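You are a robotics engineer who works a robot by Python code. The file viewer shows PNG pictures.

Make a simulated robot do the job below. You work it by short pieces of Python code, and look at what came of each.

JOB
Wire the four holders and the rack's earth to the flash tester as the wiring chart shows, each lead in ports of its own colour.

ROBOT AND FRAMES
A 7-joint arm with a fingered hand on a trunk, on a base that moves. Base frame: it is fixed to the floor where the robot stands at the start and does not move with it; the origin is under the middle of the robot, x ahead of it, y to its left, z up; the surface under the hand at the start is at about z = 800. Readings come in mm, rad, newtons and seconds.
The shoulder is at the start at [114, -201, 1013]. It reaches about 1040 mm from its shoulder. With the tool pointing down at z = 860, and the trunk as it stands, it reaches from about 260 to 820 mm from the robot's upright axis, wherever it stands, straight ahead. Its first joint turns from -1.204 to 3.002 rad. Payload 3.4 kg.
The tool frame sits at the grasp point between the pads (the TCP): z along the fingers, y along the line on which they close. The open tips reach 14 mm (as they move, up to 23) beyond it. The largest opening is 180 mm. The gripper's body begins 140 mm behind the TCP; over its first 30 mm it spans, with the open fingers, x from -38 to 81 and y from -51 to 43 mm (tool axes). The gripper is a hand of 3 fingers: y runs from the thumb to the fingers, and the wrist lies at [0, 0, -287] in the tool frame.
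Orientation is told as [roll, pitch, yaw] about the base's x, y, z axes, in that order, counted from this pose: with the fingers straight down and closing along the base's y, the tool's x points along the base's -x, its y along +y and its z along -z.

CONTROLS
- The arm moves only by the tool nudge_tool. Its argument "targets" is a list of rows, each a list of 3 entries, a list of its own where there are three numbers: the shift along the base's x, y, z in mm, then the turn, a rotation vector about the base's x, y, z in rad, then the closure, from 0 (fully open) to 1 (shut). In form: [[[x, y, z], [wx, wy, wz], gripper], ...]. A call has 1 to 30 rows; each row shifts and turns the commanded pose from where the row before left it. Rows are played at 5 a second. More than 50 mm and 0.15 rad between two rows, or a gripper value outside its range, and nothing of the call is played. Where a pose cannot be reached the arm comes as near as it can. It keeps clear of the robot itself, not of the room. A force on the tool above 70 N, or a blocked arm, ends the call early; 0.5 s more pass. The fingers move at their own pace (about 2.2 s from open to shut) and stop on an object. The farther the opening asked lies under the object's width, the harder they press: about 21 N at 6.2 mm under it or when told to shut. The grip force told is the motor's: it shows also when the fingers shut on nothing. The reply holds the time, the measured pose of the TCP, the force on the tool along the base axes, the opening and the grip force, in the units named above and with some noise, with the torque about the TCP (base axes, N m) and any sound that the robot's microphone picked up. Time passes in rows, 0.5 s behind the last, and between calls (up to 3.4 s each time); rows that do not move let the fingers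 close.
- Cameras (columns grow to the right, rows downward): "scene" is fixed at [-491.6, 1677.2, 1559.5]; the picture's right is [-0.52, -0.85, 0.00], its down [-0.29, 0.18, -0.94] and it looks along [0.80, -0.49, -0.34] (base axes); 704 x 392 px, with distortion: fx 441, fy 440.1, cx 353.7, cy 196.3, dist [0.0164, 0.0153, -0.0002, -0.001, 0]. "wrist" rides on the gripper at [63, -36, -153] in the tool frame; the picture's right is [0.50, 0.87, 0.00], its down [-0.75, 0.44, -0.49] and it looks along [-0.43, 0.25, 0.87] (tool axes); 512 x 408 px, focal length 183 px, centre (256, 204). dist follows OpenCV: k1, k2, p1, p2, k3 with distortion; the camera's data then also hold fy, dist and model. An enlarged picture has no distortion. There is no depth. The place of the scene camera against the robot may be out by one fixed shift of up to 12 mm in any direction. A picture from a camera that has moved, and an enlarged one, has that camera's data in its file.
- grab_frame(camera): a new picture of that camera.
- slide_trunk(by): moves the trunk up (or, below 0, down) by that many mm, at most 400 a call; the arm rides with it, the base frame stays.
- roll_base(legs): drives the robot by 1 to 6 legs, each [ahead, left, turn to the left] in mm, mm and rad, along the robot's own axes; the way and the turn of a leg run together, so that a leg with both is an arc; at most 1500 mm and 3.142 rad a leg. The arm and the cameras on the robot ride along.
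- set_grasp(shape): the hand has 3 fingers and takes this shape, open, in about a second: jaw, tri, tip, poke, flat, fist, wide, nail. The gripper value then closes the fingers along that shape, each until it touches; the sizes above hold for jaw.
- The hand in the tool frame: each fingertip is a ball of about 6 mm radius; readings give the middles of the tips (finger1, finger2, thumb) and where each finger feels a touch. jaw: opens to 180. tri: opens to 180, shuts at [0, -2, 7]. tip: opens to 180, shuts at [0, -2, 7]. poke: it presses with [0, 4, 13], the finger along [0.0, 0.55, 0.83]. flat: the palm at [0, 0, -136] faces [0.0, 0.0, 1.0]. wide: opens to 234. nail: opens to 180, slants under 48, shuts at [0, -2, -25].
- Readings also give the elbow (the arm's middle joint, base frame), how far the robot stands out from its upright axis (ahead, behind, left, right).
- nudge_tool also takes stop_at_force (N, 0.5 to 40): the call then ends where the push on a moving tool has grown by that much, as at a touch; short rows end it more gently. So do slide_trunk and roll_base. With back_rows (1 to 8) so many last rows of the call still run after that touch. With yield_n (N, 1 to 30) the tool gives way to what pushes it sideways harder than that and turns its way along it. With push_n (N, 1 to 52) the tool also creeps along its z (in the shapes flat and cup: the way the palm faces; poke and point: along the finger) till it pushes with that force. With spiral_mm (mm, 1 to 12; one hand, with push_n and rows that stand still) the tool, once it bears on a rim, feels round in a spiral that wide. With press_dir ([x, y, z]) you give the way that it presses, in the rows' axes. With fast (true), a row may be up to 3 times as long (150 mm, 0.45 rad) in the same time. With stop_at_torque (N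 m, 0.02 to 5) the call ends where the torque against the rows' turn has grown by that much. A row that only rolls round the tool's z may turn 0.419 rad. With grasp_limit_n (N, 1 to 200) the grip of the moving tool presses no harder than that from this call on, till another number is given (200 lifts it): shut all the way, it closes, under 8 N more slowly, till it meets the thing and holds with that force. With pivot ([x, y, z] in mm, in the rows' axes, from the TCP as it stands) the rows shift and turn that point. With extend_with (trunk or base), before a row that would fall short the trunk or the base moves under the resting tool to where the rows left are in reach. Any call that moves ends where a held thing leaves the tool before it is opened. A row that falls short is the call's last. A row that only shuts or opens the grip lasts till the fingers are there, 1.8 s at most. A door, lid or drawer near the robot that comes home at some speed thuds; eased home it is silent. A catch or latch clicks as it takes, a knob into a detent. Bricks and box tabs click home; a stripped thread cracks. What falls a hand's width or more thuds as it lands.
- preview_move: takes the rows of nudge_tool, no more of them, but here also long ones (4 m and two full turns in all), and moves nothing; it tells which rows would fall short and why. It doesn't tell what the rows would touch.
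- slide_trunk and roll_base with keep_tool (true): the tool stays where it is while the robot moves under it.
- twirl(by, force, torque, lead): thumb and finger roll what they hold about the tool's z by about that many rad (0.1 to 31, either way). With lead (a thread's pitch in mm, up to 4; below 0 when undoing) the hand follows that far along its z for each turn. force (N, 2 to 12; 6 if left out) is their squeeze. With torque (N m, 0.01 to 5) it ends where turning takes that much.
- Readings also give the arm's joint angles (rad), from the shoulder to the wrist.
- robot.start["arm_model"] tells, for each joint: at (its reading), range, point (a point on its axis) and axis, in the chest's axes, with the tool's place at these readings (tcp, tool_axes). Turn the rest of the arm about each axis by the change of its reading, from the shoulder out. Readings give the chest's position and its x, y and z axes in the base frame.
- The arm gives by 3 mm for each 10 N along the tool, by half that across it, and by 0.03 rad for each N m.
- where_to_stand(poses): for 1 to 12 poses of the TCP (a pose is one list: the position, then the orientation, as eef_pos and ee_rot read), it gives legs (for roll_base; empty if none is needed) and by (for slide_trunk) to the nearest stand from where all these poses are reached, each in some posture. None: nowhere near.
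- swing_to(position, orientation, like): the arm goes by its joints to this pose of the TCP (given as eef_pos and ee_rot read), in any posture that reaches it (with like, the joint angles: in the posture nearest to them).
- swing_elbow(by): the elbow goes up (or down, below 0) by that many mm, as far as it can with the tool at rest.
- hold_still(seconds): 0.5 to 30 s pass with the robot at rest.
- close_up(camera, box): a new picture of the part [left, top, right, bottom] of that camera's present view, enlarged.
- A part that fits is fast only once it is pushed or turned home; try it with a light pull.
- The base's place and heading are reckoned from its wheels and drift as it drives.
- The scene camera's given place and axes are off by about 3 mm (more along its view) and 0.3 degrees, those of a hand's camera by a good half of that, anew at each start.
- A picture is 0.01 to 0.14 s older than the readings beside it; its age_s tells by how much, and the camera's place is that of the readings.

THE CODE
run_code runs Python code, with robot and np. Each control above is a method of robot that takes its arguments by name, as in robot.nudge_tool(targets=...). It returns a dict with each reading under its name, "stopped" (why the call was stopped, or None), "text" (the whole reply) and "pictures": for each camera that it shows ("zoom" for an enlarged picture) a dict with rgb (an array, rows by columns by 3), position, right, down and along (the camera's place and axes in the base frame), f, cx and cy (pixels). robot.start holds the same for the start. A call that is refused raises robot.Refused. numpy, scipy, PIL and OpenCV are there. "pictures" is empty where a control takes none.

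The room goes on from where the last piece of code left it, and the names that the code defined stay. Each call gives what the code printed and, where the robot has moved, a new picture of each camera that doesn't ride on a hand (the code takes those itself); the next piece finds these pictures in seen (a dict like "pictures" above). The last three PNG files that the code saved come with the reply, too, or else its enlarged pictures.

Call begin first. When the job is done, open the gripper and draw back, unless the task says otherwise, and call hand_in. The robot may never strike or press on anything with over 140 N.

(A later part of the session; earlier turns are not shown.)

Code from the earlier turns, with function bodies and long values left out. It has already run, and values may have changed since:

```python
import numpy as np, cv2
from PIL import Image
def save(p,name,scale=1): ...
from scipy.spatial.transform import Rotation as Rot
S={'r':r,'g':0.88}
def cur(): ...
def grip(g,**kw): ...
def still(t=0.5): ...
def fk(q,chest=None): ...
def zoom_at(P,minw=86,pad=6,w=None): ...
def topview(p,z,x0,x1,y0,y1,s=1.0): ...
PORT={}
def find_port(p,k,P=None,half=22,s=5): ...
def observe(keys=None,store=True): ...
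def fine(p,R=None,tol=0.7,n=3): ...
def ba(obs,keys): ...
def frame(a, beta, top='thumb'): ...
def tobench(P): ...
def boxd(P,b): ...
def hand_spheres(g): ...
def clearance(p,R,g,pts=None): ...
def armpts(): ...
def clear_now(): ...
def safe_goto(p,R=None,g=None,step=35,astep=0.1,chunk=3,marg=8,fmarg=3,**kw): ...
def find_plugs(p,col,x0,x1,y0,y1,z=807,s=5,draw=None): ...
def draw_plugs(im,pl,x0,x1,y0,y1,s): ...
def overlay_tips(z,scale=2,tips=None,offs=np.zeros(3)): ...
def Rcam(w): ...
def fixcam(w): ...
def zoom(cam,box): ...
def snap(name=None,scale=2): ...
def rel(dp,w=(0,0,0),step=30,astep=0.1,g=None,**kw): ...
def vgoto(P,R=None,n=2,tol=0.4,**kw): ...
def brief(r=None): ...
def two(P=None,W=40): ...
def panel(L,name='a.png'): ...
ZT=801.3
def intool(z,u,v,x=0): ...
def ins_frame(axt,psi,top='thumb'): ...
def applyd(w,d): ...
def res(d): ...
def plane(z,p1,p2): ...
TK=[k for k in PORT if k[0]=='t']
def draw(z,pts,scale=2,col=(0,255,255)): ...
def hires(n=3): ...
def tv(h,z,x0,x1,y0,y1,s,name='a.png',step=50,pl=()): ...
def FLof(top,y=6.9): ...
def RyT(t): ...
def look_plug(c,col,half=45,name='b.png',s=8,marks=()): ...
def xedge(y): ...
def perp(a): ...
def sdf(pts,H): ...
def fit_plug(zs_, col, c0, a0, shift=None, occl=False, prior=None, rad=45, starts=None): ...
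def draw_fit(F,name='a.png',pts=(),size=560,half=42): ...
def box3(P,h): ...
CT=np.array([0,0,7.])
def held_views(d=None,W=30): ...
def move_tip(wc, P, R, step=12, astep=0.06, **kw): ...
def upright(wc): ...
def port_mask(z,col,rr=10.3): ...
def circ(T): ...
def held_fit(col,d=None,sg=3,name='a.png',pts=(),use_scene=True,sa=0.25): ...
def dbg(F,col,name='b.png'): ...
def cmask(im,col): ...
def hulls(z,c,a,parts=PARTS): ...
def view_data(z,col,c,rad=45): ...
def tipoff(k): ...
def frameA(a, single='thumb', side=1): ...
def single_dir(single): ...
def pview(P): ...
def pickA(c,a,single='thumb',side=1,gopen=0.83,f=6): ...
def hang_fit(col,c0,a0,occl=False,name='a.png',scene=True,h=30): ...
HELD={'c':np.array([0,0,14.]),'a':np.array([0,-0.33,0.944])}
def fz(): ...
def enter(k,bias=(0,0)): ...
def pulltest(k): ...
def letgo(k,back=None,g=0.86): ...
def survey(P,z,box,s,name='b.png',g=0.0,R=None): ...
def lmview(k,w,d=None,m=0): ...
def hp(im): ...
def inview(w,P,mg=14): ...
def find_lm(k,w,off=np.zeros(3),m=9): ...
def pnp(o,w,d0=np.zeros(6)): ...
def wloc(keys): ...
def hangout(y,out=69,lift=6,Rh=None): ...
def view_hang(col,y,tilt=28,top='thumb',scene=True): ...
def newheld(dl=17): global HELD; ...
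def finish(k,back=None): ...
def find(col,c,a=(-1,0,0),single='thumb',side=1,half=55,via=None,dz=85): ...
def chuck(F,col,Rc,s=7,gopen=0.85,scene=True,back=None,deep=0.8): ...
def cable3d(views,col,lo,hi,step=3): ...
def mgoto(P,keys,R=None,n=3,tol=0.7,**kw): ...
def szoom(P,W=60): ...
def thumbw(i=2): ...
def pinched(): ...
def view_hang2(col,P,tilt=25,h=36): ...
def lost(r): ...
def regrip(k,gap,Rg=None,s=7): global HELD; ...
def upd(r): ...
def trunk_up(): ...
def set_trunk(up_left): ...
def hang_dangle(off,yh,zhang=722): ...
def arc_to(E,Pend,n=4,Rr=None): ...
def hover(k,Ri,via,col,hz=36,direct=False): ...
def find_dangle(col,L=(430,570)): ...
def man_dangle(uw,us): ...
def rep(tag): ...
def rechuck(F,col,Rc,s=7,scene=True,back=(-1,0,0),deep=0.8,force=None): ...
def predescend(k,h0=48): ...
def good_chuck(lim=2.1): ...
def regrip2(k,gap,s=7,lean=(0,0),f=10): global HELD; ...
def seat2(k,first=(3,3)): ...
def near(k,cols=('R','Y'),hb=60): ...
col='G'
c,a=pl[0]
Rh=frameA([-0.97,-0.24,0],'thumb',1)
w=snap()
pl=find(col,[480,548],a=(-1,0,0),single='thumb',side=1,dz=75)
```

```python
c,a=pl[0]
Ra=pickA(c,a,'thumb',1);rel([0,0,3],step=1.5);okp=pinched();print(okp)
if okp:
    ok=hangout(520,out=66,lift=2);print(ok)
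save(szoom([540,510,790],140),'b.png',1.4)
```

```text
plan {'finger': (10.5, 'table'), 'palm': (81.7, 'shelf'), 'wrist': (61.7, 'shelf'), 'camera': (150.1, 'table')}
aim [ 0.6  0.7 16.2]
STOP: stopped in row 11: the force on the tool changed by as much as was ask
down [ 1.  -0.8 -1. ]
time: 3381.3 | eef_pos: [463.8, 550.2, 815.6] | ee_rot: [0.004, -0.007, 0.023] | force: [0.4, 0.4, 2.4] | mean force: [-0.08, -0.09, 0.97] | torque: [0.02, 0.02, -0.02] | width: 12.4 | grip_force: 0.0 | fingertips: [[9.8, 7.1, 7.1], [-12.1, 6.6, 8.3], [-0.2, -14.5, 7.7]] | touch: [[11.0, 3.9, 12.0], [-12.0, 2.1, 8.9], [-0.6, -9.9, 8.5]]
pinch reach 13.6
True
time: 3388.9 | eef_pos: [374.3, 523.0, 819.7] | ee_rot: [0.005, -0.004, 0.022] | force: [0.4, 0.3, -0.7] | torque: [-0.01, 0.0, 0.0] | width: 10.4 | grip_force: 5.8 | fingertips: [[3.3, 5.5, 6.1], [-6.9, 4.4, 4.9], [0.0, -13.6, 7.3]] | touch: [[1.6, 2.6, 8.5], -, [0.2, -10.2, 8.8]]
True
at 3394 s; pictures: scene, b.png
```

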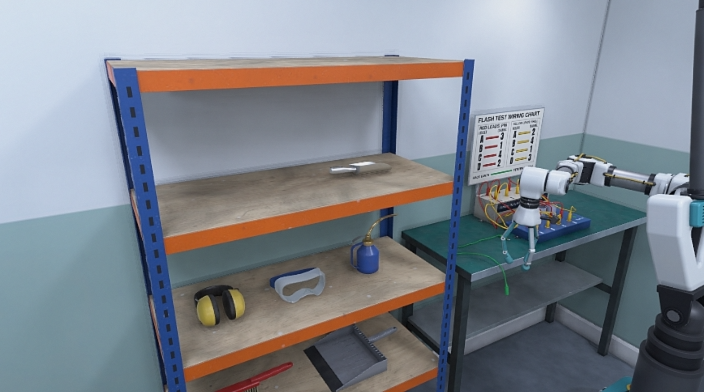

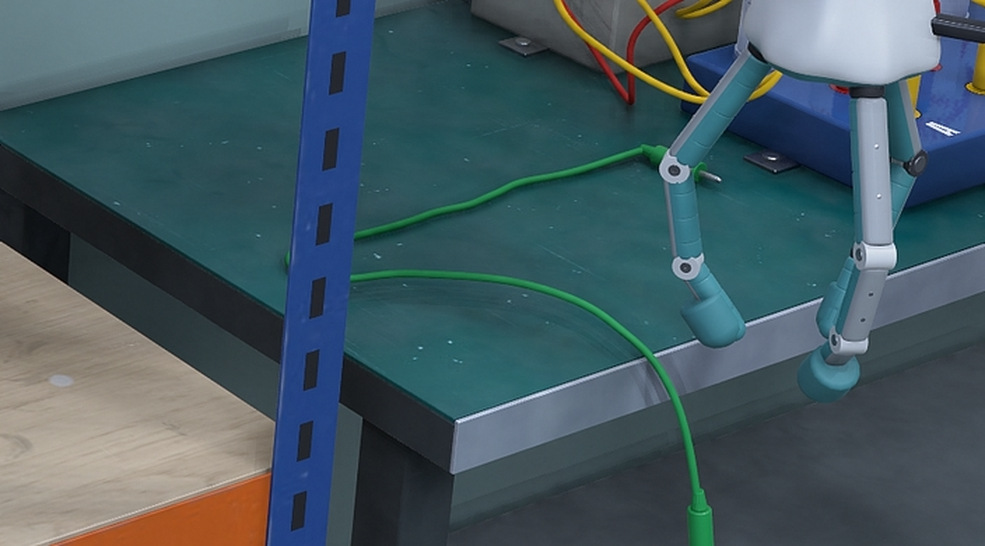

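```python
rel([-10,-20,20],step=15);set_trunk(200)
r=safe_goto([325,490,875],frame([-1,0,0],0,'thumb'),g=0.6)
zs=szoom([400,520,740],100);zw=zoom_at(box3([400,520,740],70))
Q=cable3d([zw,zs],col,[360,460,640],[440,590,800],step=3)
zl=np.percentile(Q[:,2],2);q=Q[(Q[:,2]>zl)&(Q[:,2]<zl+30)];Ph=np.r_[np.median(q[:,:2],0),zl+14];print(Ph,len(Q))
F=view_hang2(col,Ph)
```

```text
[384. 523. 708.] 99
{'finger': (51.4, 'table'), 'palm': (141.9, 'table'), 'wrist': (189.0, 'shelf'), 'camera': (183.3, 'shelf'), 'forearm': (199.4, 'shelf'), 'upperarm': (254.5, 'rack')} [1.372, -0.276, -2.033, 1.813, 0.888, -1.527, 2.26]
hang [392.9 520.3 703.9] [-0.125 -0.042 -0.991] [ 6.3 -5.1 -0.1] [(191, 248), (380, 431)]
at 3407 s; pictures: scene, a.png
```

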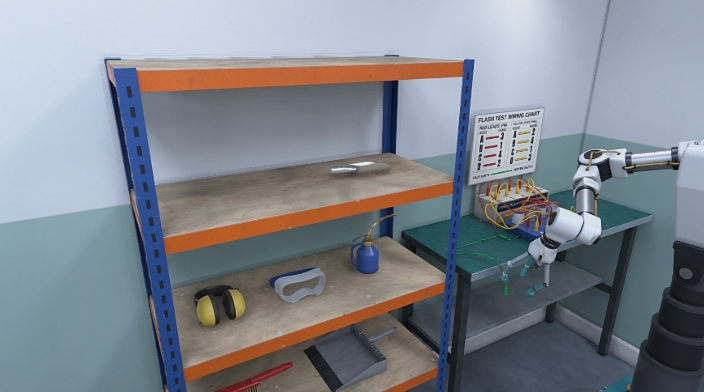

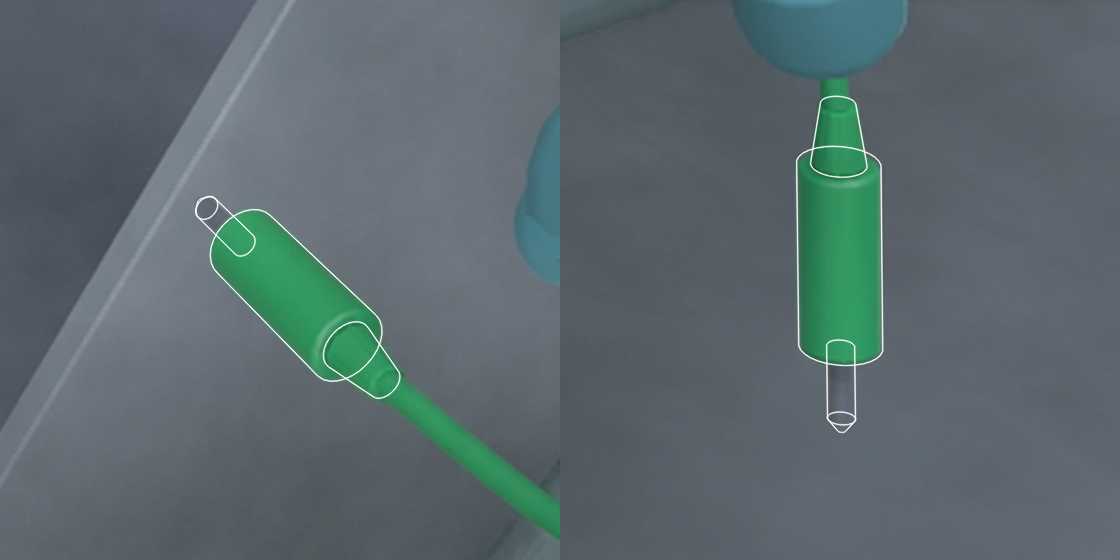

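```python
for t in (-26,-29,-32,-36,-40):
    Rc=frame([-1,0,0],np.radians(t),'thumb');cl=clearance(F['c']-F['a']*6-Rc@CT,Rc,0.82);print(t,cl)
    if cl['finger'][0]>6: break
F=chuck(F,col,Rc,s=6,deep=0.8,gopen=0.82)
```

```text
-26 {'finger': (11.2, 'table'), 'palm': (66.4, 'table'), 'wrist': (156.7, 'shelf'), 'camera': (114.8, 'table')}
plan {'finger': (11.2, 'table'), 'palm': (66.4, 'table'), 'wrist': (156.7, 'shelf'), 'camera': (114.8, 'table')}
hang [395.5 518.9 702. ] [-0.581  0.153 -0.8  ] [ 5.2 -4.1 -0.1] [(197, 342), (88, 377)]
hang [393.7 522.1 706.1] [-0.094 -0.031 -0.995] [ 5.  -3.1 -0.2] [(215, 333), (340, 457)]
at [-1.4 -1.1 -0.7]
 6N circ [-0.6 -0.2] r 10.4 w 10.9 F 6.3 [[8.6, 4.6], [-9.4, 5.3], [-0.3, -10.5]]
 7N circ [-0.6 -0.2] r 10.4 w 10.8 F 7.3 [[8.6, 4.6], [-9.4, 5.3], [-0.3, -10.5]]
chuck ok True [-0.6 -0.2] 10.4
at 3422 s; pictures: scene, c.png
```

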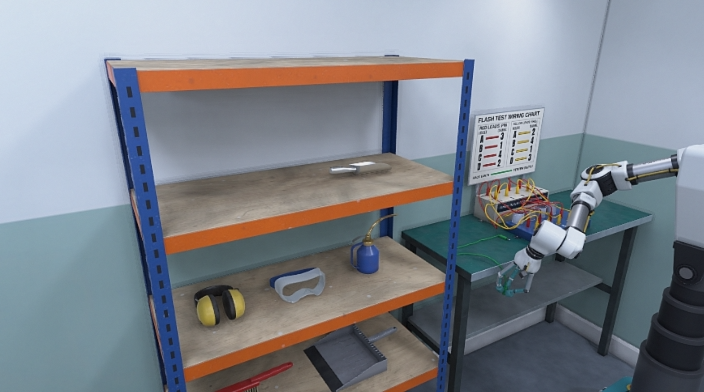

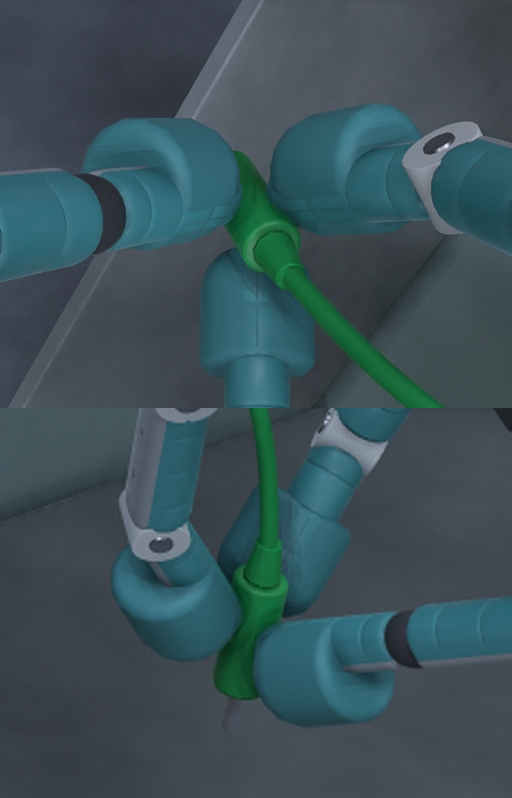

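```python
newheld(15);Ri=ins_frame(HELD['a'],0.0)
rel([-14,0,2]);rel([-8,0,45]);rep('off')
r=safe_goto([365,500,880],Ri,step=14)
r=r and safe_goto([470,470,1060],Ri,step=14)
r=r and safe_goto([490,450,1200],Ri,step=12);rep('up')
save(szoom([540,450,880],170),'b.png',1.4)
set_trunk(60)
r=r and safe_goto([490,440,1390],Ri,step=8);still(1.5);rep('top');brief()
off=find_dangle(col)
```

```text
off circ [-0.6 -0.2] r 10.4 w 10.9 F 7.0 [[8.6, 4.6], [-9.4, 5.3], [-0.3, -10.5]]
up circ [-0.6 -0.4] r 10.4 w 10.9 F 7.0 [[8.5, 4.6], [-9.6, 4.9], [0.3, -10.8]]
top circ [-0.2 -0.7] r 10.6 w 11.4 F 7.2 [[9.0, 4.7], [-9.2, 5.0], [-0.3, -11.3]]
time: 3446.9 | eef_pos: [488.8, 438.2, 1390.3] | ee_rot: [0.262, -0.003, -1.571] | force: [0.6, -0.4, 0.0] | mean force: [0.18, -0.04, -0.49] | torque: [-0.02, 0.0, 0.0] | width: 11.4 | grip_force: 7.2 | fingertips: [[9.0, 4.7, 7.1], [-9.2, 5.0, 7.0], [-0.3, -11.3, 6.2]] | touch: [[4.9, 3.2, 5.6], [-6.0, 3.5, 5.0], [0.0, -6.3, 8.3]]
dangle [525. 461. 875.] [  36.   23. -515.] 338
at 3447 s; pictures: scene, b.png, a.png
```

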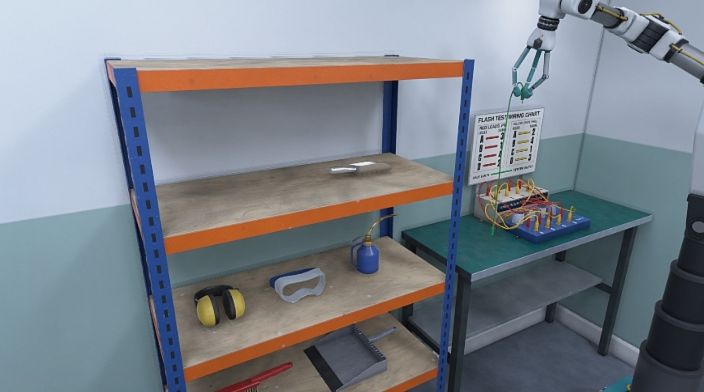

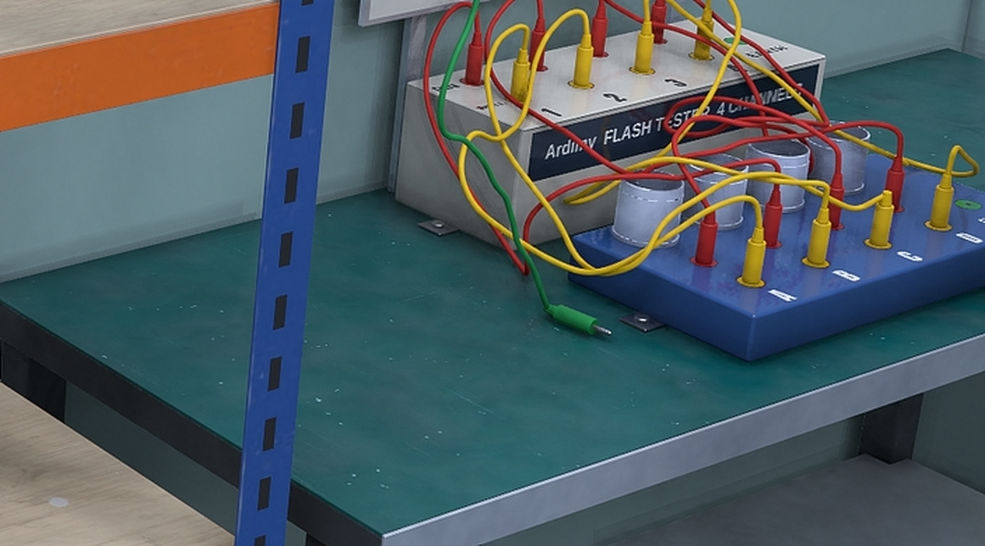

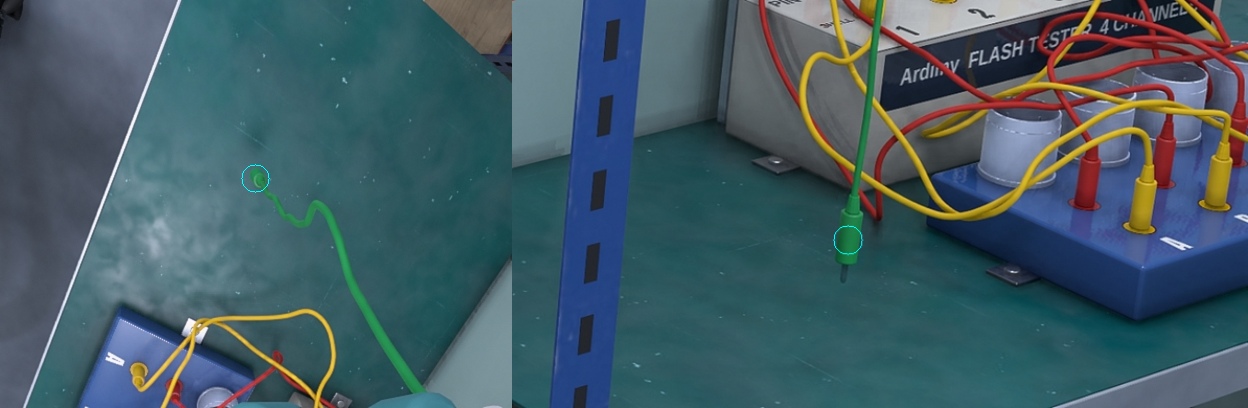

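```python
r=safe_goto([375,420,1400],Ri,step=9,chunk=15)
r=r and safe_goto([375,100,1400],Ri,step=13,chunk=15);print(clear_now(),S['r']['joint angles'])
r=r and safe_goto([365,-205,1400],Ri,step=13,chunk=10);still(2.0);print(clear_now(),S['r']['joint angles']);rep('right');brief()
off2=find_dangle(col)
```

```text
{'finger': (433.2, 'backwall'), 'palm': (445.7, 'backwall'), 'wrist': (456.9, 'backwall'), 'camera': (507.6, 'shelf'), 'forearm': (162.6, 'rwall'), 'upperarm': (169.6, 'rwall')} [2.197, 0.89, -1.323, 2.227, 2.093, -1.831, 1.435]
{'finger': (199.9, 'rwall'), 'palm': (205.8, 'rwall'), 'wrist': (186.1, 'rwall'), 'camera': (298.8, 'rwall'), 'forearm': (59.6, 'rwall'), 'upperarm': (66.6, 'rwall')} [2.475, 1.431, -1.662, 2.033, 1.901, -2.014, 0.663]
right circ [-0.8 -0.9] r 9.6 w 11.6 F 7.0 [[7.6, 3.7], [-8.5, 4.8], [0.1, -10.5]]
time: 3464.0 | eef_pos: [365.5, -205.0, 1400.0] | ee_rot: [0.264, -0.009, -1.572] | force: [-0.1, 0.4, 0.2] | mean force: [0.05, 0.02, -0.14] | torque: [0.0, -0.02, 0.0] | width: 11.6 | grip_force: 7.0 | fingertips: [[7.6, 3.7, 7.7], [-8.5, 4.8, 7.3], [0.1, -10.5, 5.1]] | touch: [[5.8, 3.0, 6.0], [-6.6, 3.1, 6.4], [-0.1, -5.8, 7.4]]
dangle [ 402. -152.  888.] [  36.   53. -512.] 336
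at 3464 s; pictures: scene, a.png
```

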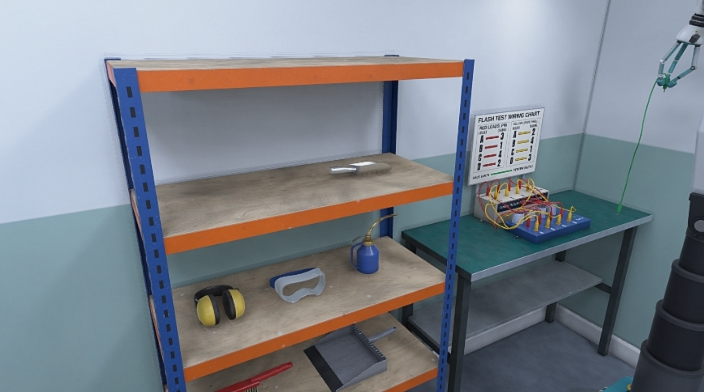

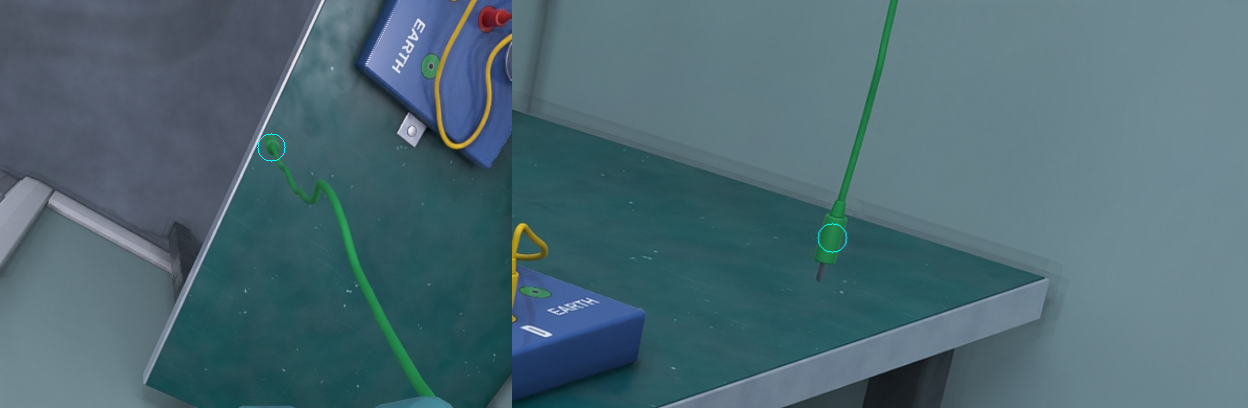

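```python
k='tGE';off=np.array([38,40,-513.])
r=hang_dangle(off,-165);print(clear_now(),S['r']['joint angles'])
save(szoom([400,-165,780],100),'a.png',1.2)
if r is not None:
    r=arc_to([xedge(-165),-165,801],[PORT[k][0]-12,PORT[k][1]-4,1020]);rep('arc');print(clear_now());brief()
save(szoom([540,-110,860],150),'b.png',1.4)
```

```text
tgt [ 336. -205. 1359.]
{'finger': (197.1, 'rwall'), 'palm': (201.4, 'rwall'), 'wrist': (180.1, 'rwall'), 'camera': (294.3, 'rwall'), 'forearm': (50.9, 'rwall'), 'upperarm': (57.9, 'rwall')} [2.306, 1.733, -1.812, 2.342, 1.672, -1.778, 0.616]
radii 441.0 407.0
arc circ [-0.9 -0.7] r 10.1 w 10.4 F 6.8 [[8.0, 3.9], [-9.0, 5.3], [0.5, -10.7]]
{'finger': (101.6, 'chart'), 'palm': (114.9, 'chart'), 'wrist': (151.8, 'backwall'), 'camera': (178.8, 'chart'), 'forearm': (163.1, 'backwall'), 'upperarm': (193.5, 'rwall')}
time: 3499.0 | eef_pos: [675.5, -56.9, 1090.4] | ee_rot: [0.265, 0.004, -1.571] | force: [-0.7, 0.6, -0.8] | torque: [0.02, 0.03, -0.01] | width: 10.4 | grip_force: 6.8 | fingertips: [[8.0, 3.9, 6.8], [-9.0, 5.3, 6.6], [0.5, -10.7, 5.6]] | touch: [[4.7, 2.4, 5.7], [-6.2, 2.9, 6.3], [0.7, -5.7, 7.5]]
at 3499 s; pictures: scene, a.png, b.png
```

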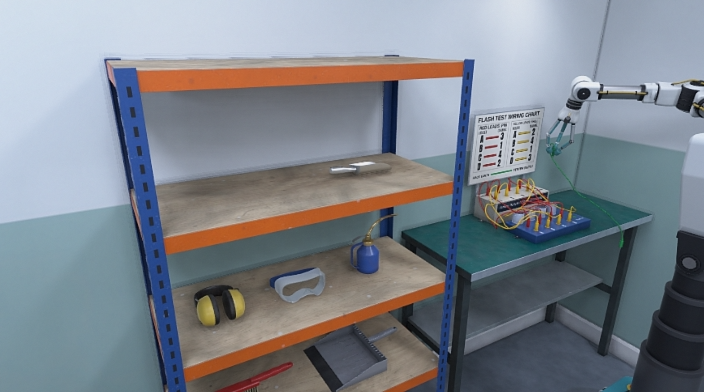

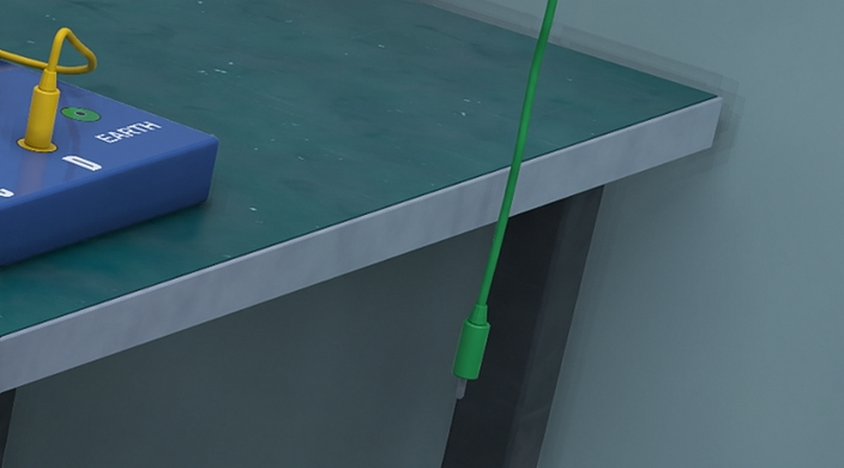

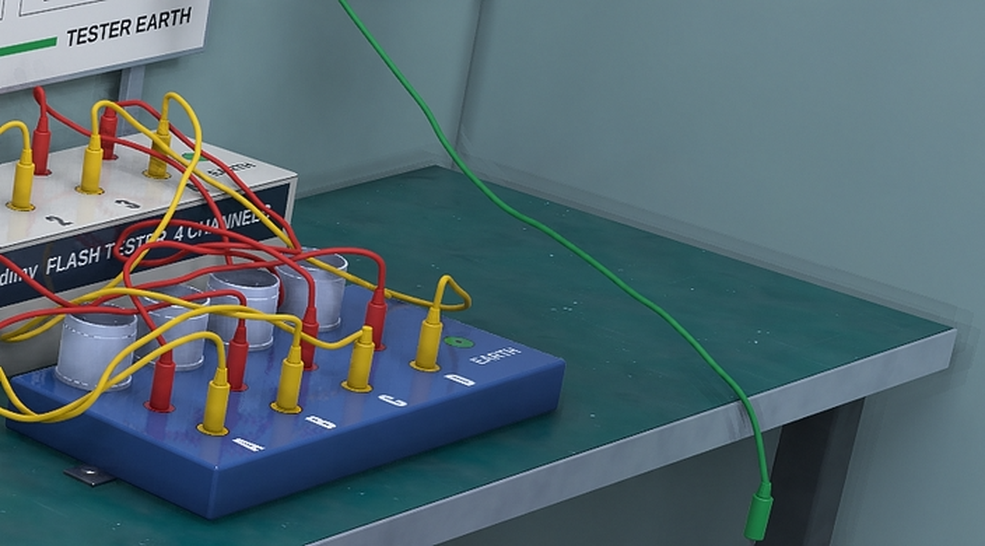

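```python
F=hover(k,Ri,[],col,hz=45)
save(zoom_at(box3(PORT[k]+[0,0,30],60)),'c.png',1.3)
```

```text
time: 3503.5 | eef_pos: [725.7, -31.2, 990.8] | ee_rot: [0.259, 0.0, -1.57] | force: [-0.1, -0.2, -0.8] | mean force: [0.0, 0.05, -0.31] | torque: [0.0, -0.02, 0.01] | width: 10.4 | grip_force: 7.2 | fingertips: [[8.0, 3.9, 6.8], [-9.0, 5.3, 6.6], [0.5, -10.7, 5.6]] | touch: [[5.2, 2.8, 6.5], [-6.2, 3.1, 5.8], [-0.2, -5.7, 7.6]]
{'finger': (51.9, 'chart'), 'palm': (64.4, 'chart'), 'wrist': (75.9, 'chart'), 'camera': (128.5, 'chart'), 'forearm': (87.0, 'chart'), 'upperarm': (242.6, 'rwall')}
[ 0.726 -2.222  0.155  0.    -0.    -0.   ] (2, 0.08)
held c [ 0.9 -2.4 11.6] a [ 0.099 -0.339  0.935] tip [  3.77 -12.24  38.73] circ [-0.9 -0.7] world a [-0.09   0.099 -0.991] sh [ 0.32 -0.25 -0.06] [(69, 409), (84, 453)]
tip-port [-5.4  3.7 46.8]
at 3504 s; pictures: scene, a.png, b.png, c.png
```

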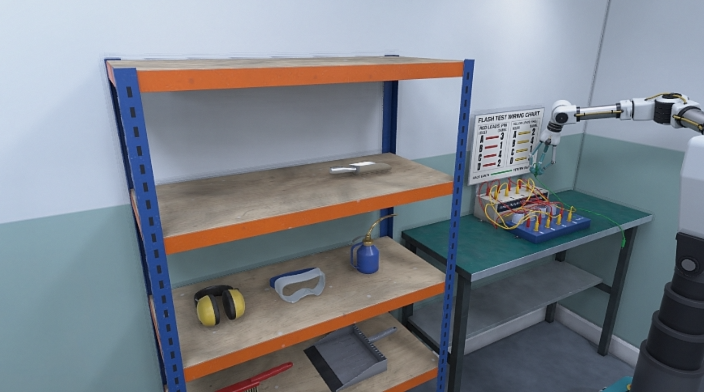

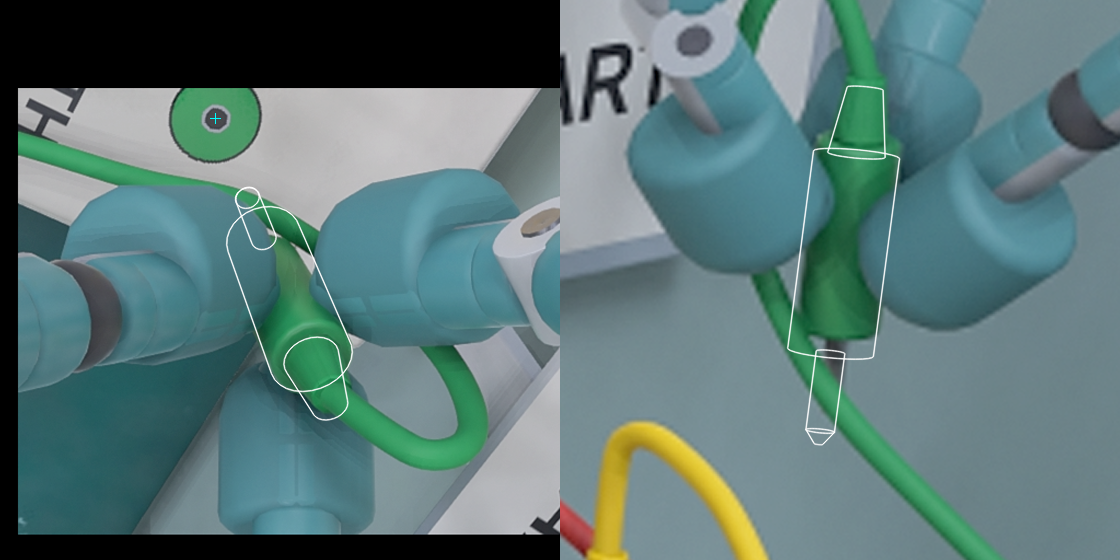

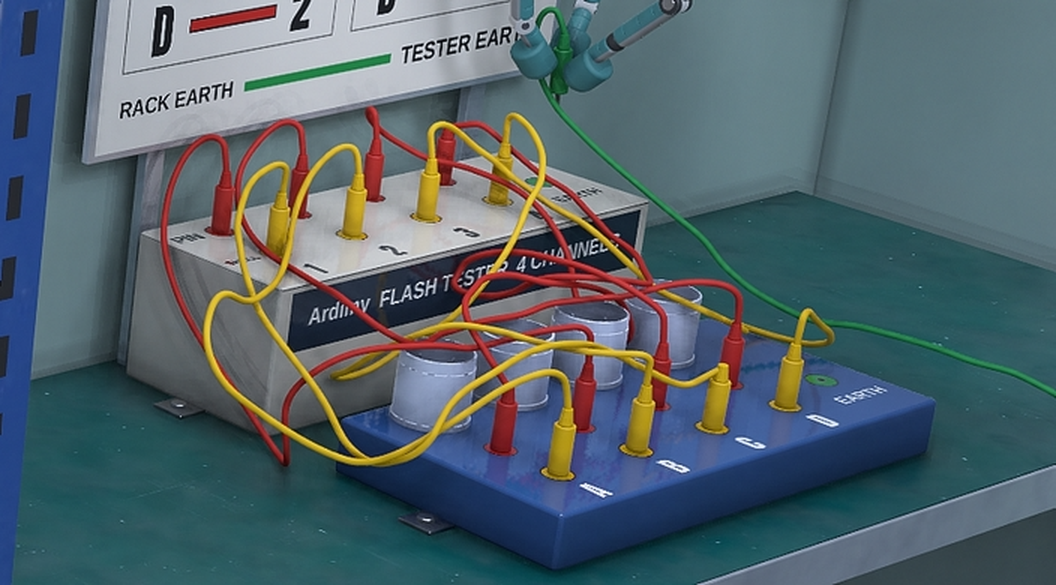

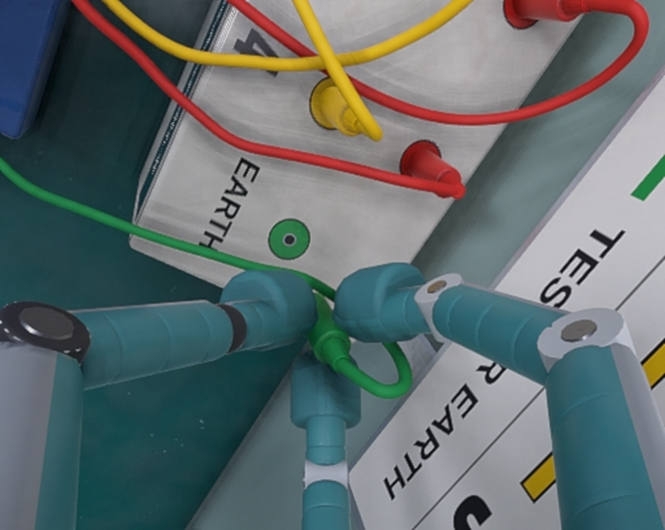

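```python
wc,d,q=wloc(TK);zw,zs=held_views(d)
ims=[]
for z in (zw,zs):
    im=np.ascontiguousarray(z['rgb']).astype(np.uint8);hsv=cv2.cvtColor(cv2.GaussianBlur(im,(0,0),1.2),cv2.COLOR_RGB2HSV)
    Hh=np.clip((hsv[...,0].astype(float)-55)*255/45,0,255).astype(np.uint8)
    o=np.vstack([im,cv2.cvtColor(cv2.applyColorMap(Hh,cv2.COLORMAP_JET),cv2.COLOR_BGR2RGB),np.repeat(cmask(im,'G')[...,None]*255,3,2).astype(np.uint8)]);ims.append(cv2.resize(o,(int(o.shape[1]*1200/o.shape[0]),1200)))
Image.fromarray(np.hstack(ims)).save('a.png')
```

```text
at 3504 s; pictures: a.png
```

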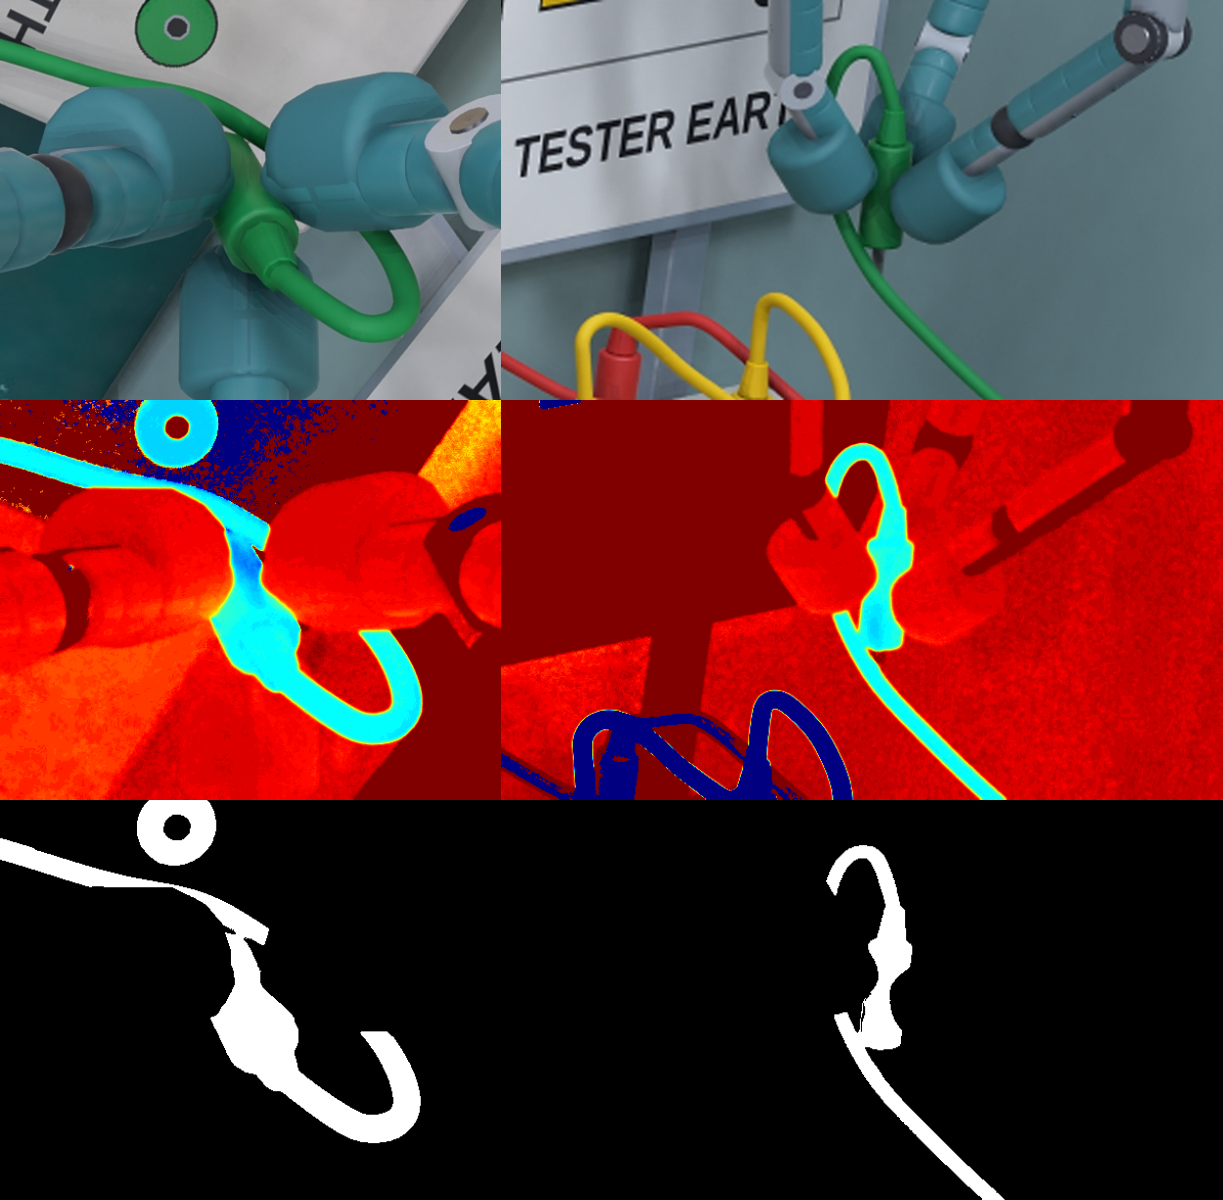

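```python
def held_fit2(col,d=None,sg=0.4,name='a.png',pts=(),sa=0.3,rad=14):
    zw,zs=held_views(d)
    c0=zw['tcp']+zw['R']@HELD['c'];a0=zw['R']@HELD['a']
    cc=circ(S['r']['fingertips']);ctr=zw['tcp']+zw['R']@np.array([cc[0],cc[1],6.7])
    def prior(c,a):
        v=ctr-c;return np.r_[(v-(v@a)*a)/1.0,(a-a0)/sa*2,((v@a)+4)/6]
    st=[np.r_[a0*dz,e1,e2] for dz in (0,-2.5) for e1,e2 in ((0,0),(.1,0),(-.1,0),(0,.1),(0,-.1))]
    F=fit_plug([zw,zs],col,c0,a0,shift=[0.01,sg],occl=True,prior=prior,rad=rad,starts=st)
    HELD['c']=zw['R'].T@(F['c']-zw['tcp']);HELD['a']=zw['R'].T@F['a'];HELD['tip']=HELD['c']+29*HELD['a']
    print('held c',HELD['c'].round(2),'a',HELD['a'].round(3),'tip',HELD['tip'].round(2),'circ',cc.round(1),'world a',F['a'].round(3),'sh',F['sh'][-1].round(2),F['inl'])
    if name: draw_fit(F,name,pts)
    return F
HELD['c']=np.array([0,-1,9.]);HELD['a']=np.array([0.03,-0.26,0.965]);HELD['a']/=np.linalg.norm(HELD['a'])
F=held_fit2(col,d,pts=[PORT[k]])
```

```text
held c [ 2.06 -3.63  8.48] a [ 0.096 -0.388  0.917] tip [  4.84 -14.88  35.06] circ [-0.9 -0.7] world a [-0.142  0.096 -0.985] sh [ 0.01 -0.79 -0.08] [(82, 419), (100, 488)]
at 3504 s; pictures: a.png
```

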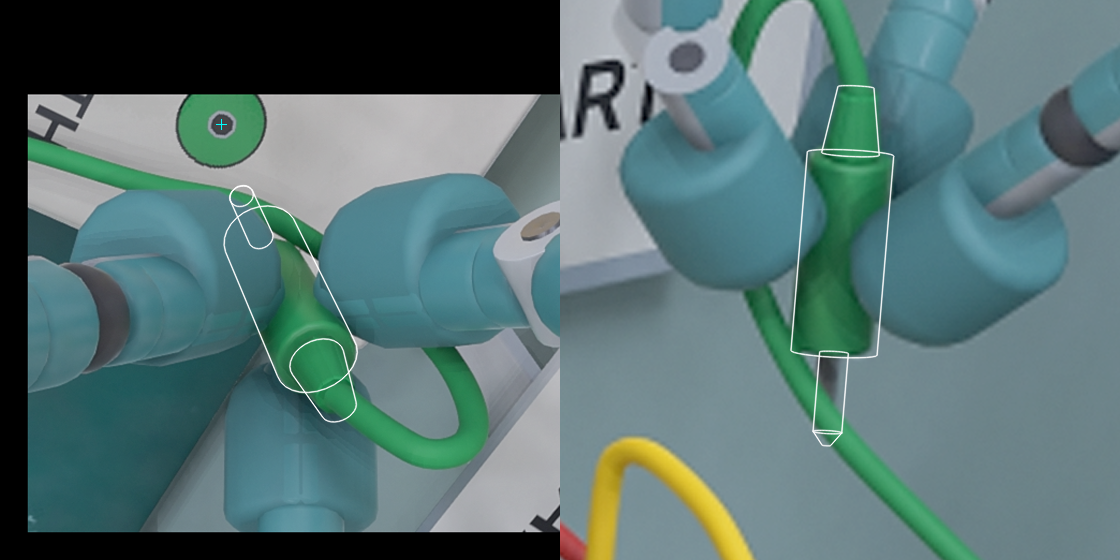

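```python
HELD['c']=np.array([0,-1.3,9.]);HELD['a']=np.array([0.04,-0.27,0.962]);HELD['a']/=np.linalg.norm(HELD['a']);HELD['tip']=HELD['c']+29*HELD['a']
e,wc,d,q=tipoff(k)
Rn=Rot.from_rotvec([0,0,np.radians(25)]).as_matrix()@wc['R']
Pn=PORT[k]+[-4,0,50]-Rn@HELD['tip'];print(clearance(Pn,Rn,1.0),clearance(Pn-[-4,0,64],Rn,1.0))
r=safe_goto(Pn,Rn,step=10,astep=0.05);still(0.8);rep('yaw');print(clear_now())
wc,d,q=wloc(TK);print(d.round(2),q)
F=held_fit2(col,d,pts=[PORT[k]])
save(zoom_at(box3(PORT[k]+[0,0,30],60)),'c.png',1.3)
```

```text
{'finger': (32.7, 'chart'), 'palm': (58.7, 'chart'), 'wrist': (66.7, 'chart'), 'camera': (147.6, 'chart')} {'finger': (15.5, 'tester'), 'palm': (54.7, 'chart'), 'wrist': (62.5, 'chart'), 'camera': (143.6, 'chart')}
yaw circ [-0.9 -0.7] r 10.1 w 10.4 F 6.8 [[8.0, 3.9], [-9.0, 5.3], [0.5, -10.7]]
{'finger': (32.7, 'chart'), 'palm': (58.9, 'chart'), 'wrist': (67.3, 'chart'), 'camera': (147.7, 'chart'), 'forearm': (78.8, 'chart'), 'upperarm': (236.6, 'rwall')}
[ 0.48 -2.84 -0.46 -0.    0.    0.  ] (3, 0.1)
held c [-0.64 -1.76  9.71] a [-0.096 -0.232  0.968] tip [-3.43 -8.5  37.77] circ [-0.9 -0.7] world a [ 0.063 -0.078 -0.995] sh [-0.34 -0.8  -0.07] [(174, 731), (130, 481)]
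at 3508 s; pictures: scene, a.png, c.png
```

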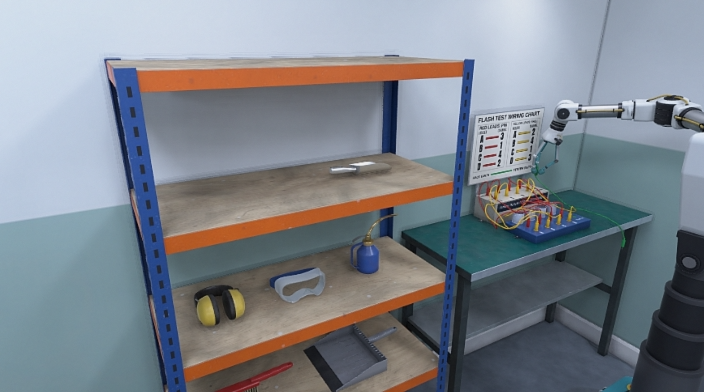

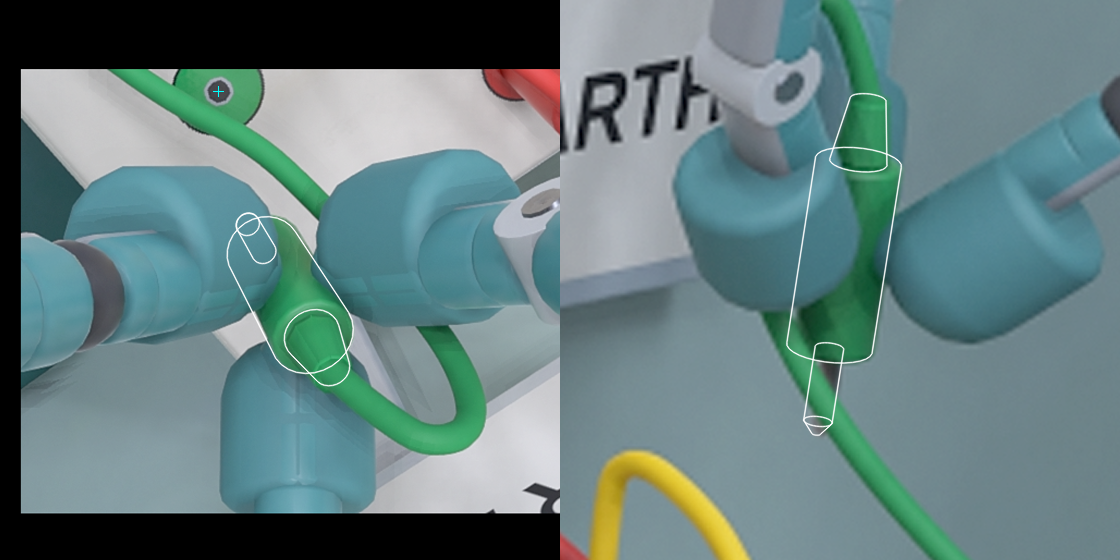

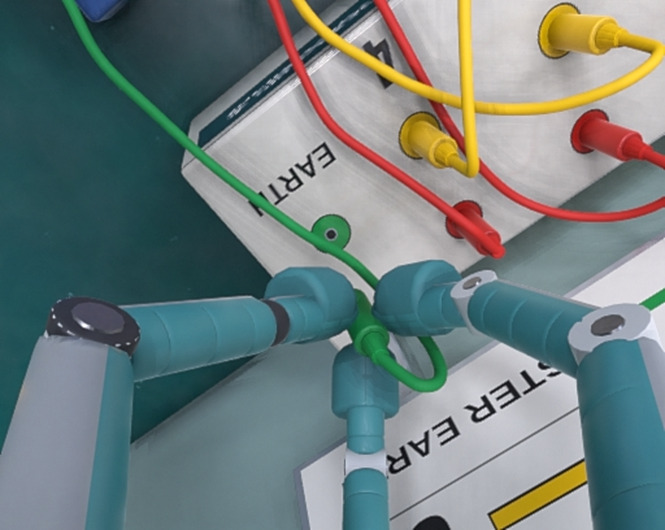

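```python
e,wc,d,q=tipoff(k)
move_tip(wc,PORT[k]+[0,0,32],upright(wc),stop_at_force=3);still(0.5)
e,wc,d,q=tipoff(k);rel(-e+[0,0,14],step=4,stop_at_force=1.5);still(0.8)
wc,d,q=wloc(TK);print(d.round(2),q);rep('low')
F=held_fit2(col,d,pts=[PORT[k]]);print('tip-port',(F['c']+29*F['a']-PORT[k]).round(1))
save(szoom(PORT[k]+[0,0,25],32),'b.png',1.5)
save(zoom_at(box3(PORT[k]+[0,0,15],35)),'c.png',1.5)
```

```text
[ 0.57 -0.76 -0.29  0.    0.   -0.  ] (2, 0.16)
low circ [-0.9 -0.7] r 10.1 w 10.4 F 6.8 [[8.0, 3.9], [-9.0, 5.3], [0.5, -10.7]]
held c [-0.66 -1.77  9.56] a [-0.098 -0.23   0.968] tip [-3.5  -8.44 37.64] circ [-0.9 -0.7] world a [ 0.002 -0.    -1.   ] sh [-0.43 -0.78 -0.06] [(151, 622), (117, 390)]
tip-port [-0.3 -0.2 14.1]
at 3511 s; pictures: scene, a.png, b.png, c.png
```

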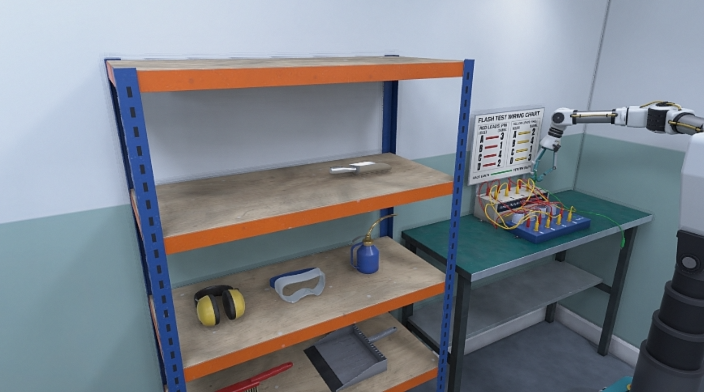

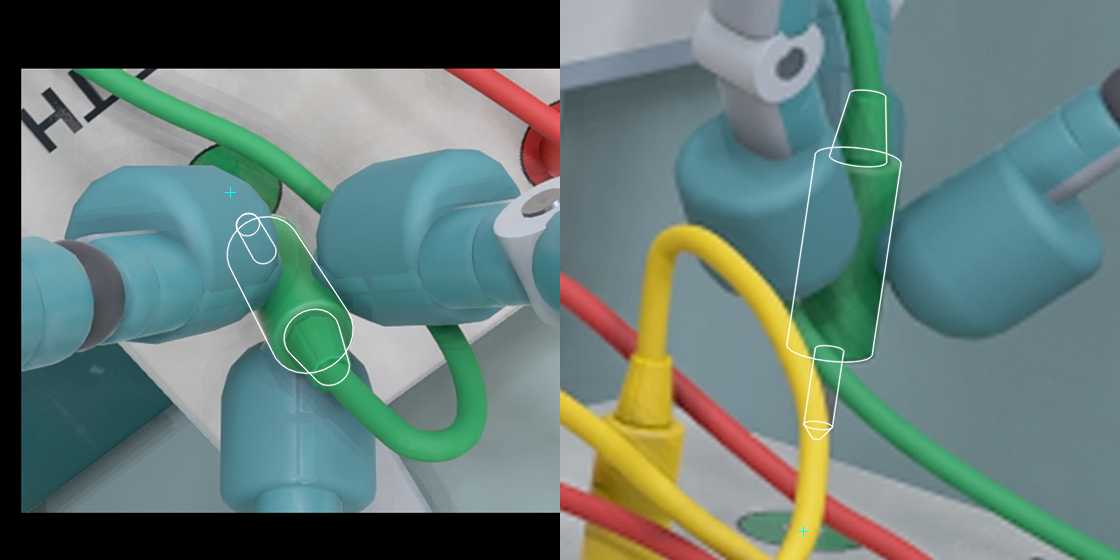

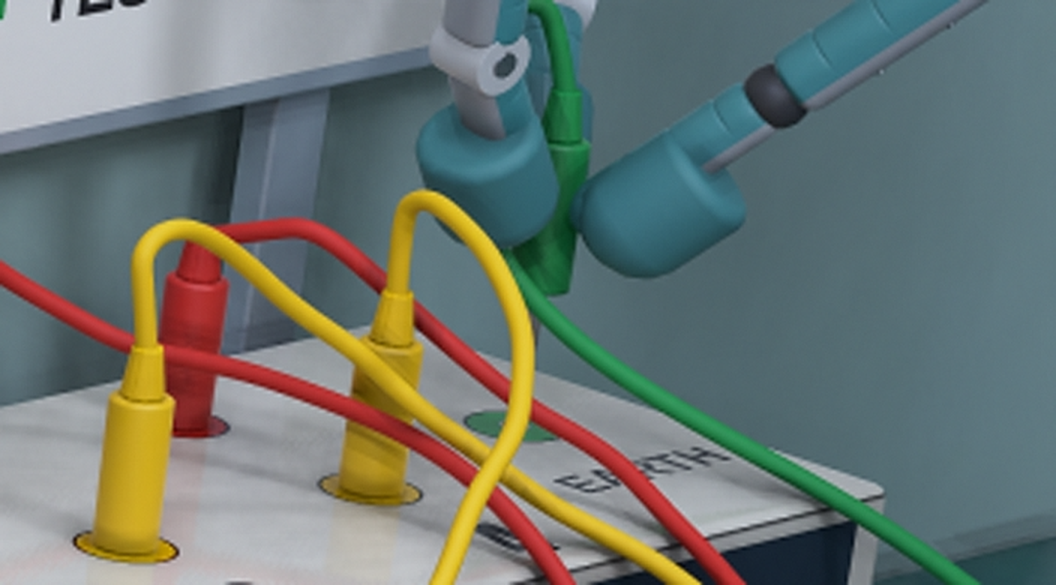

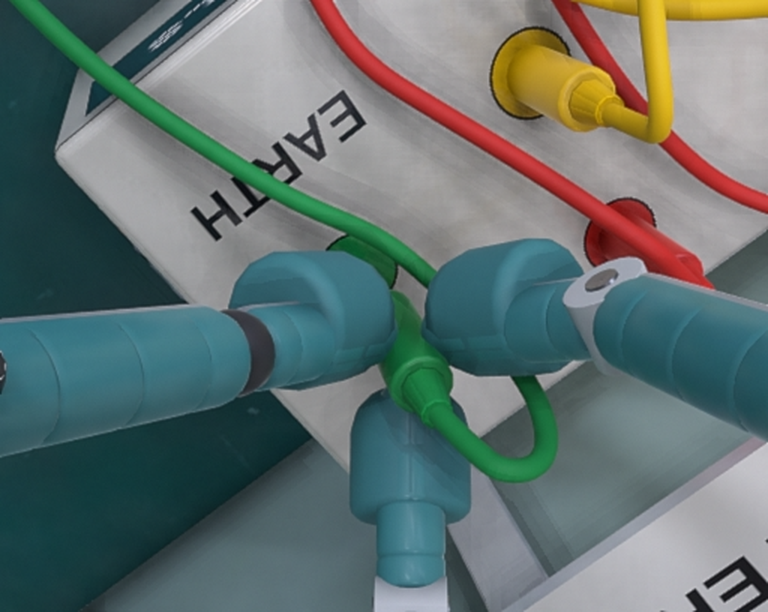

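```python
en=enter(k);print(en,S['o'].keys());brief()
panel([two(PORT[k]+[0,0,15],30)],'b.png')
```

```text
hover [-0.05  0.19  3.13] (2, 0.12) tilt 0.0
STOP: stopped in row 10: the force on the tool changed by as much as was ask
enter [-0.14 -0.11 -5.55] (2, 0.1) f 0.34
True dict_keys(['tL3', 'tLE'])
time: 3519.5 | eef_pos: [730.1, -32.6, 937.1] | ee_rot: [0.237, 0.093, -1.136] | force: [1.2, -0.4, -0.5] | mean force: [0.42, -0.68, 0.34] | torque: [-0.02, -0.03, 0.0] | width: 10.0 | grip_force: 7.0 | fingertips: [[8.0, 3.9, 6.8], [-9.0, 5.3, 6.6], [0.5, -10.7, 5.6]] | touch: [[4.8, 3.4, 5.7], [-6.8, 3.0, 6.7], [0.4, -6.1, 6.7]]
at 3520 s; pictures: scene, b.png
```

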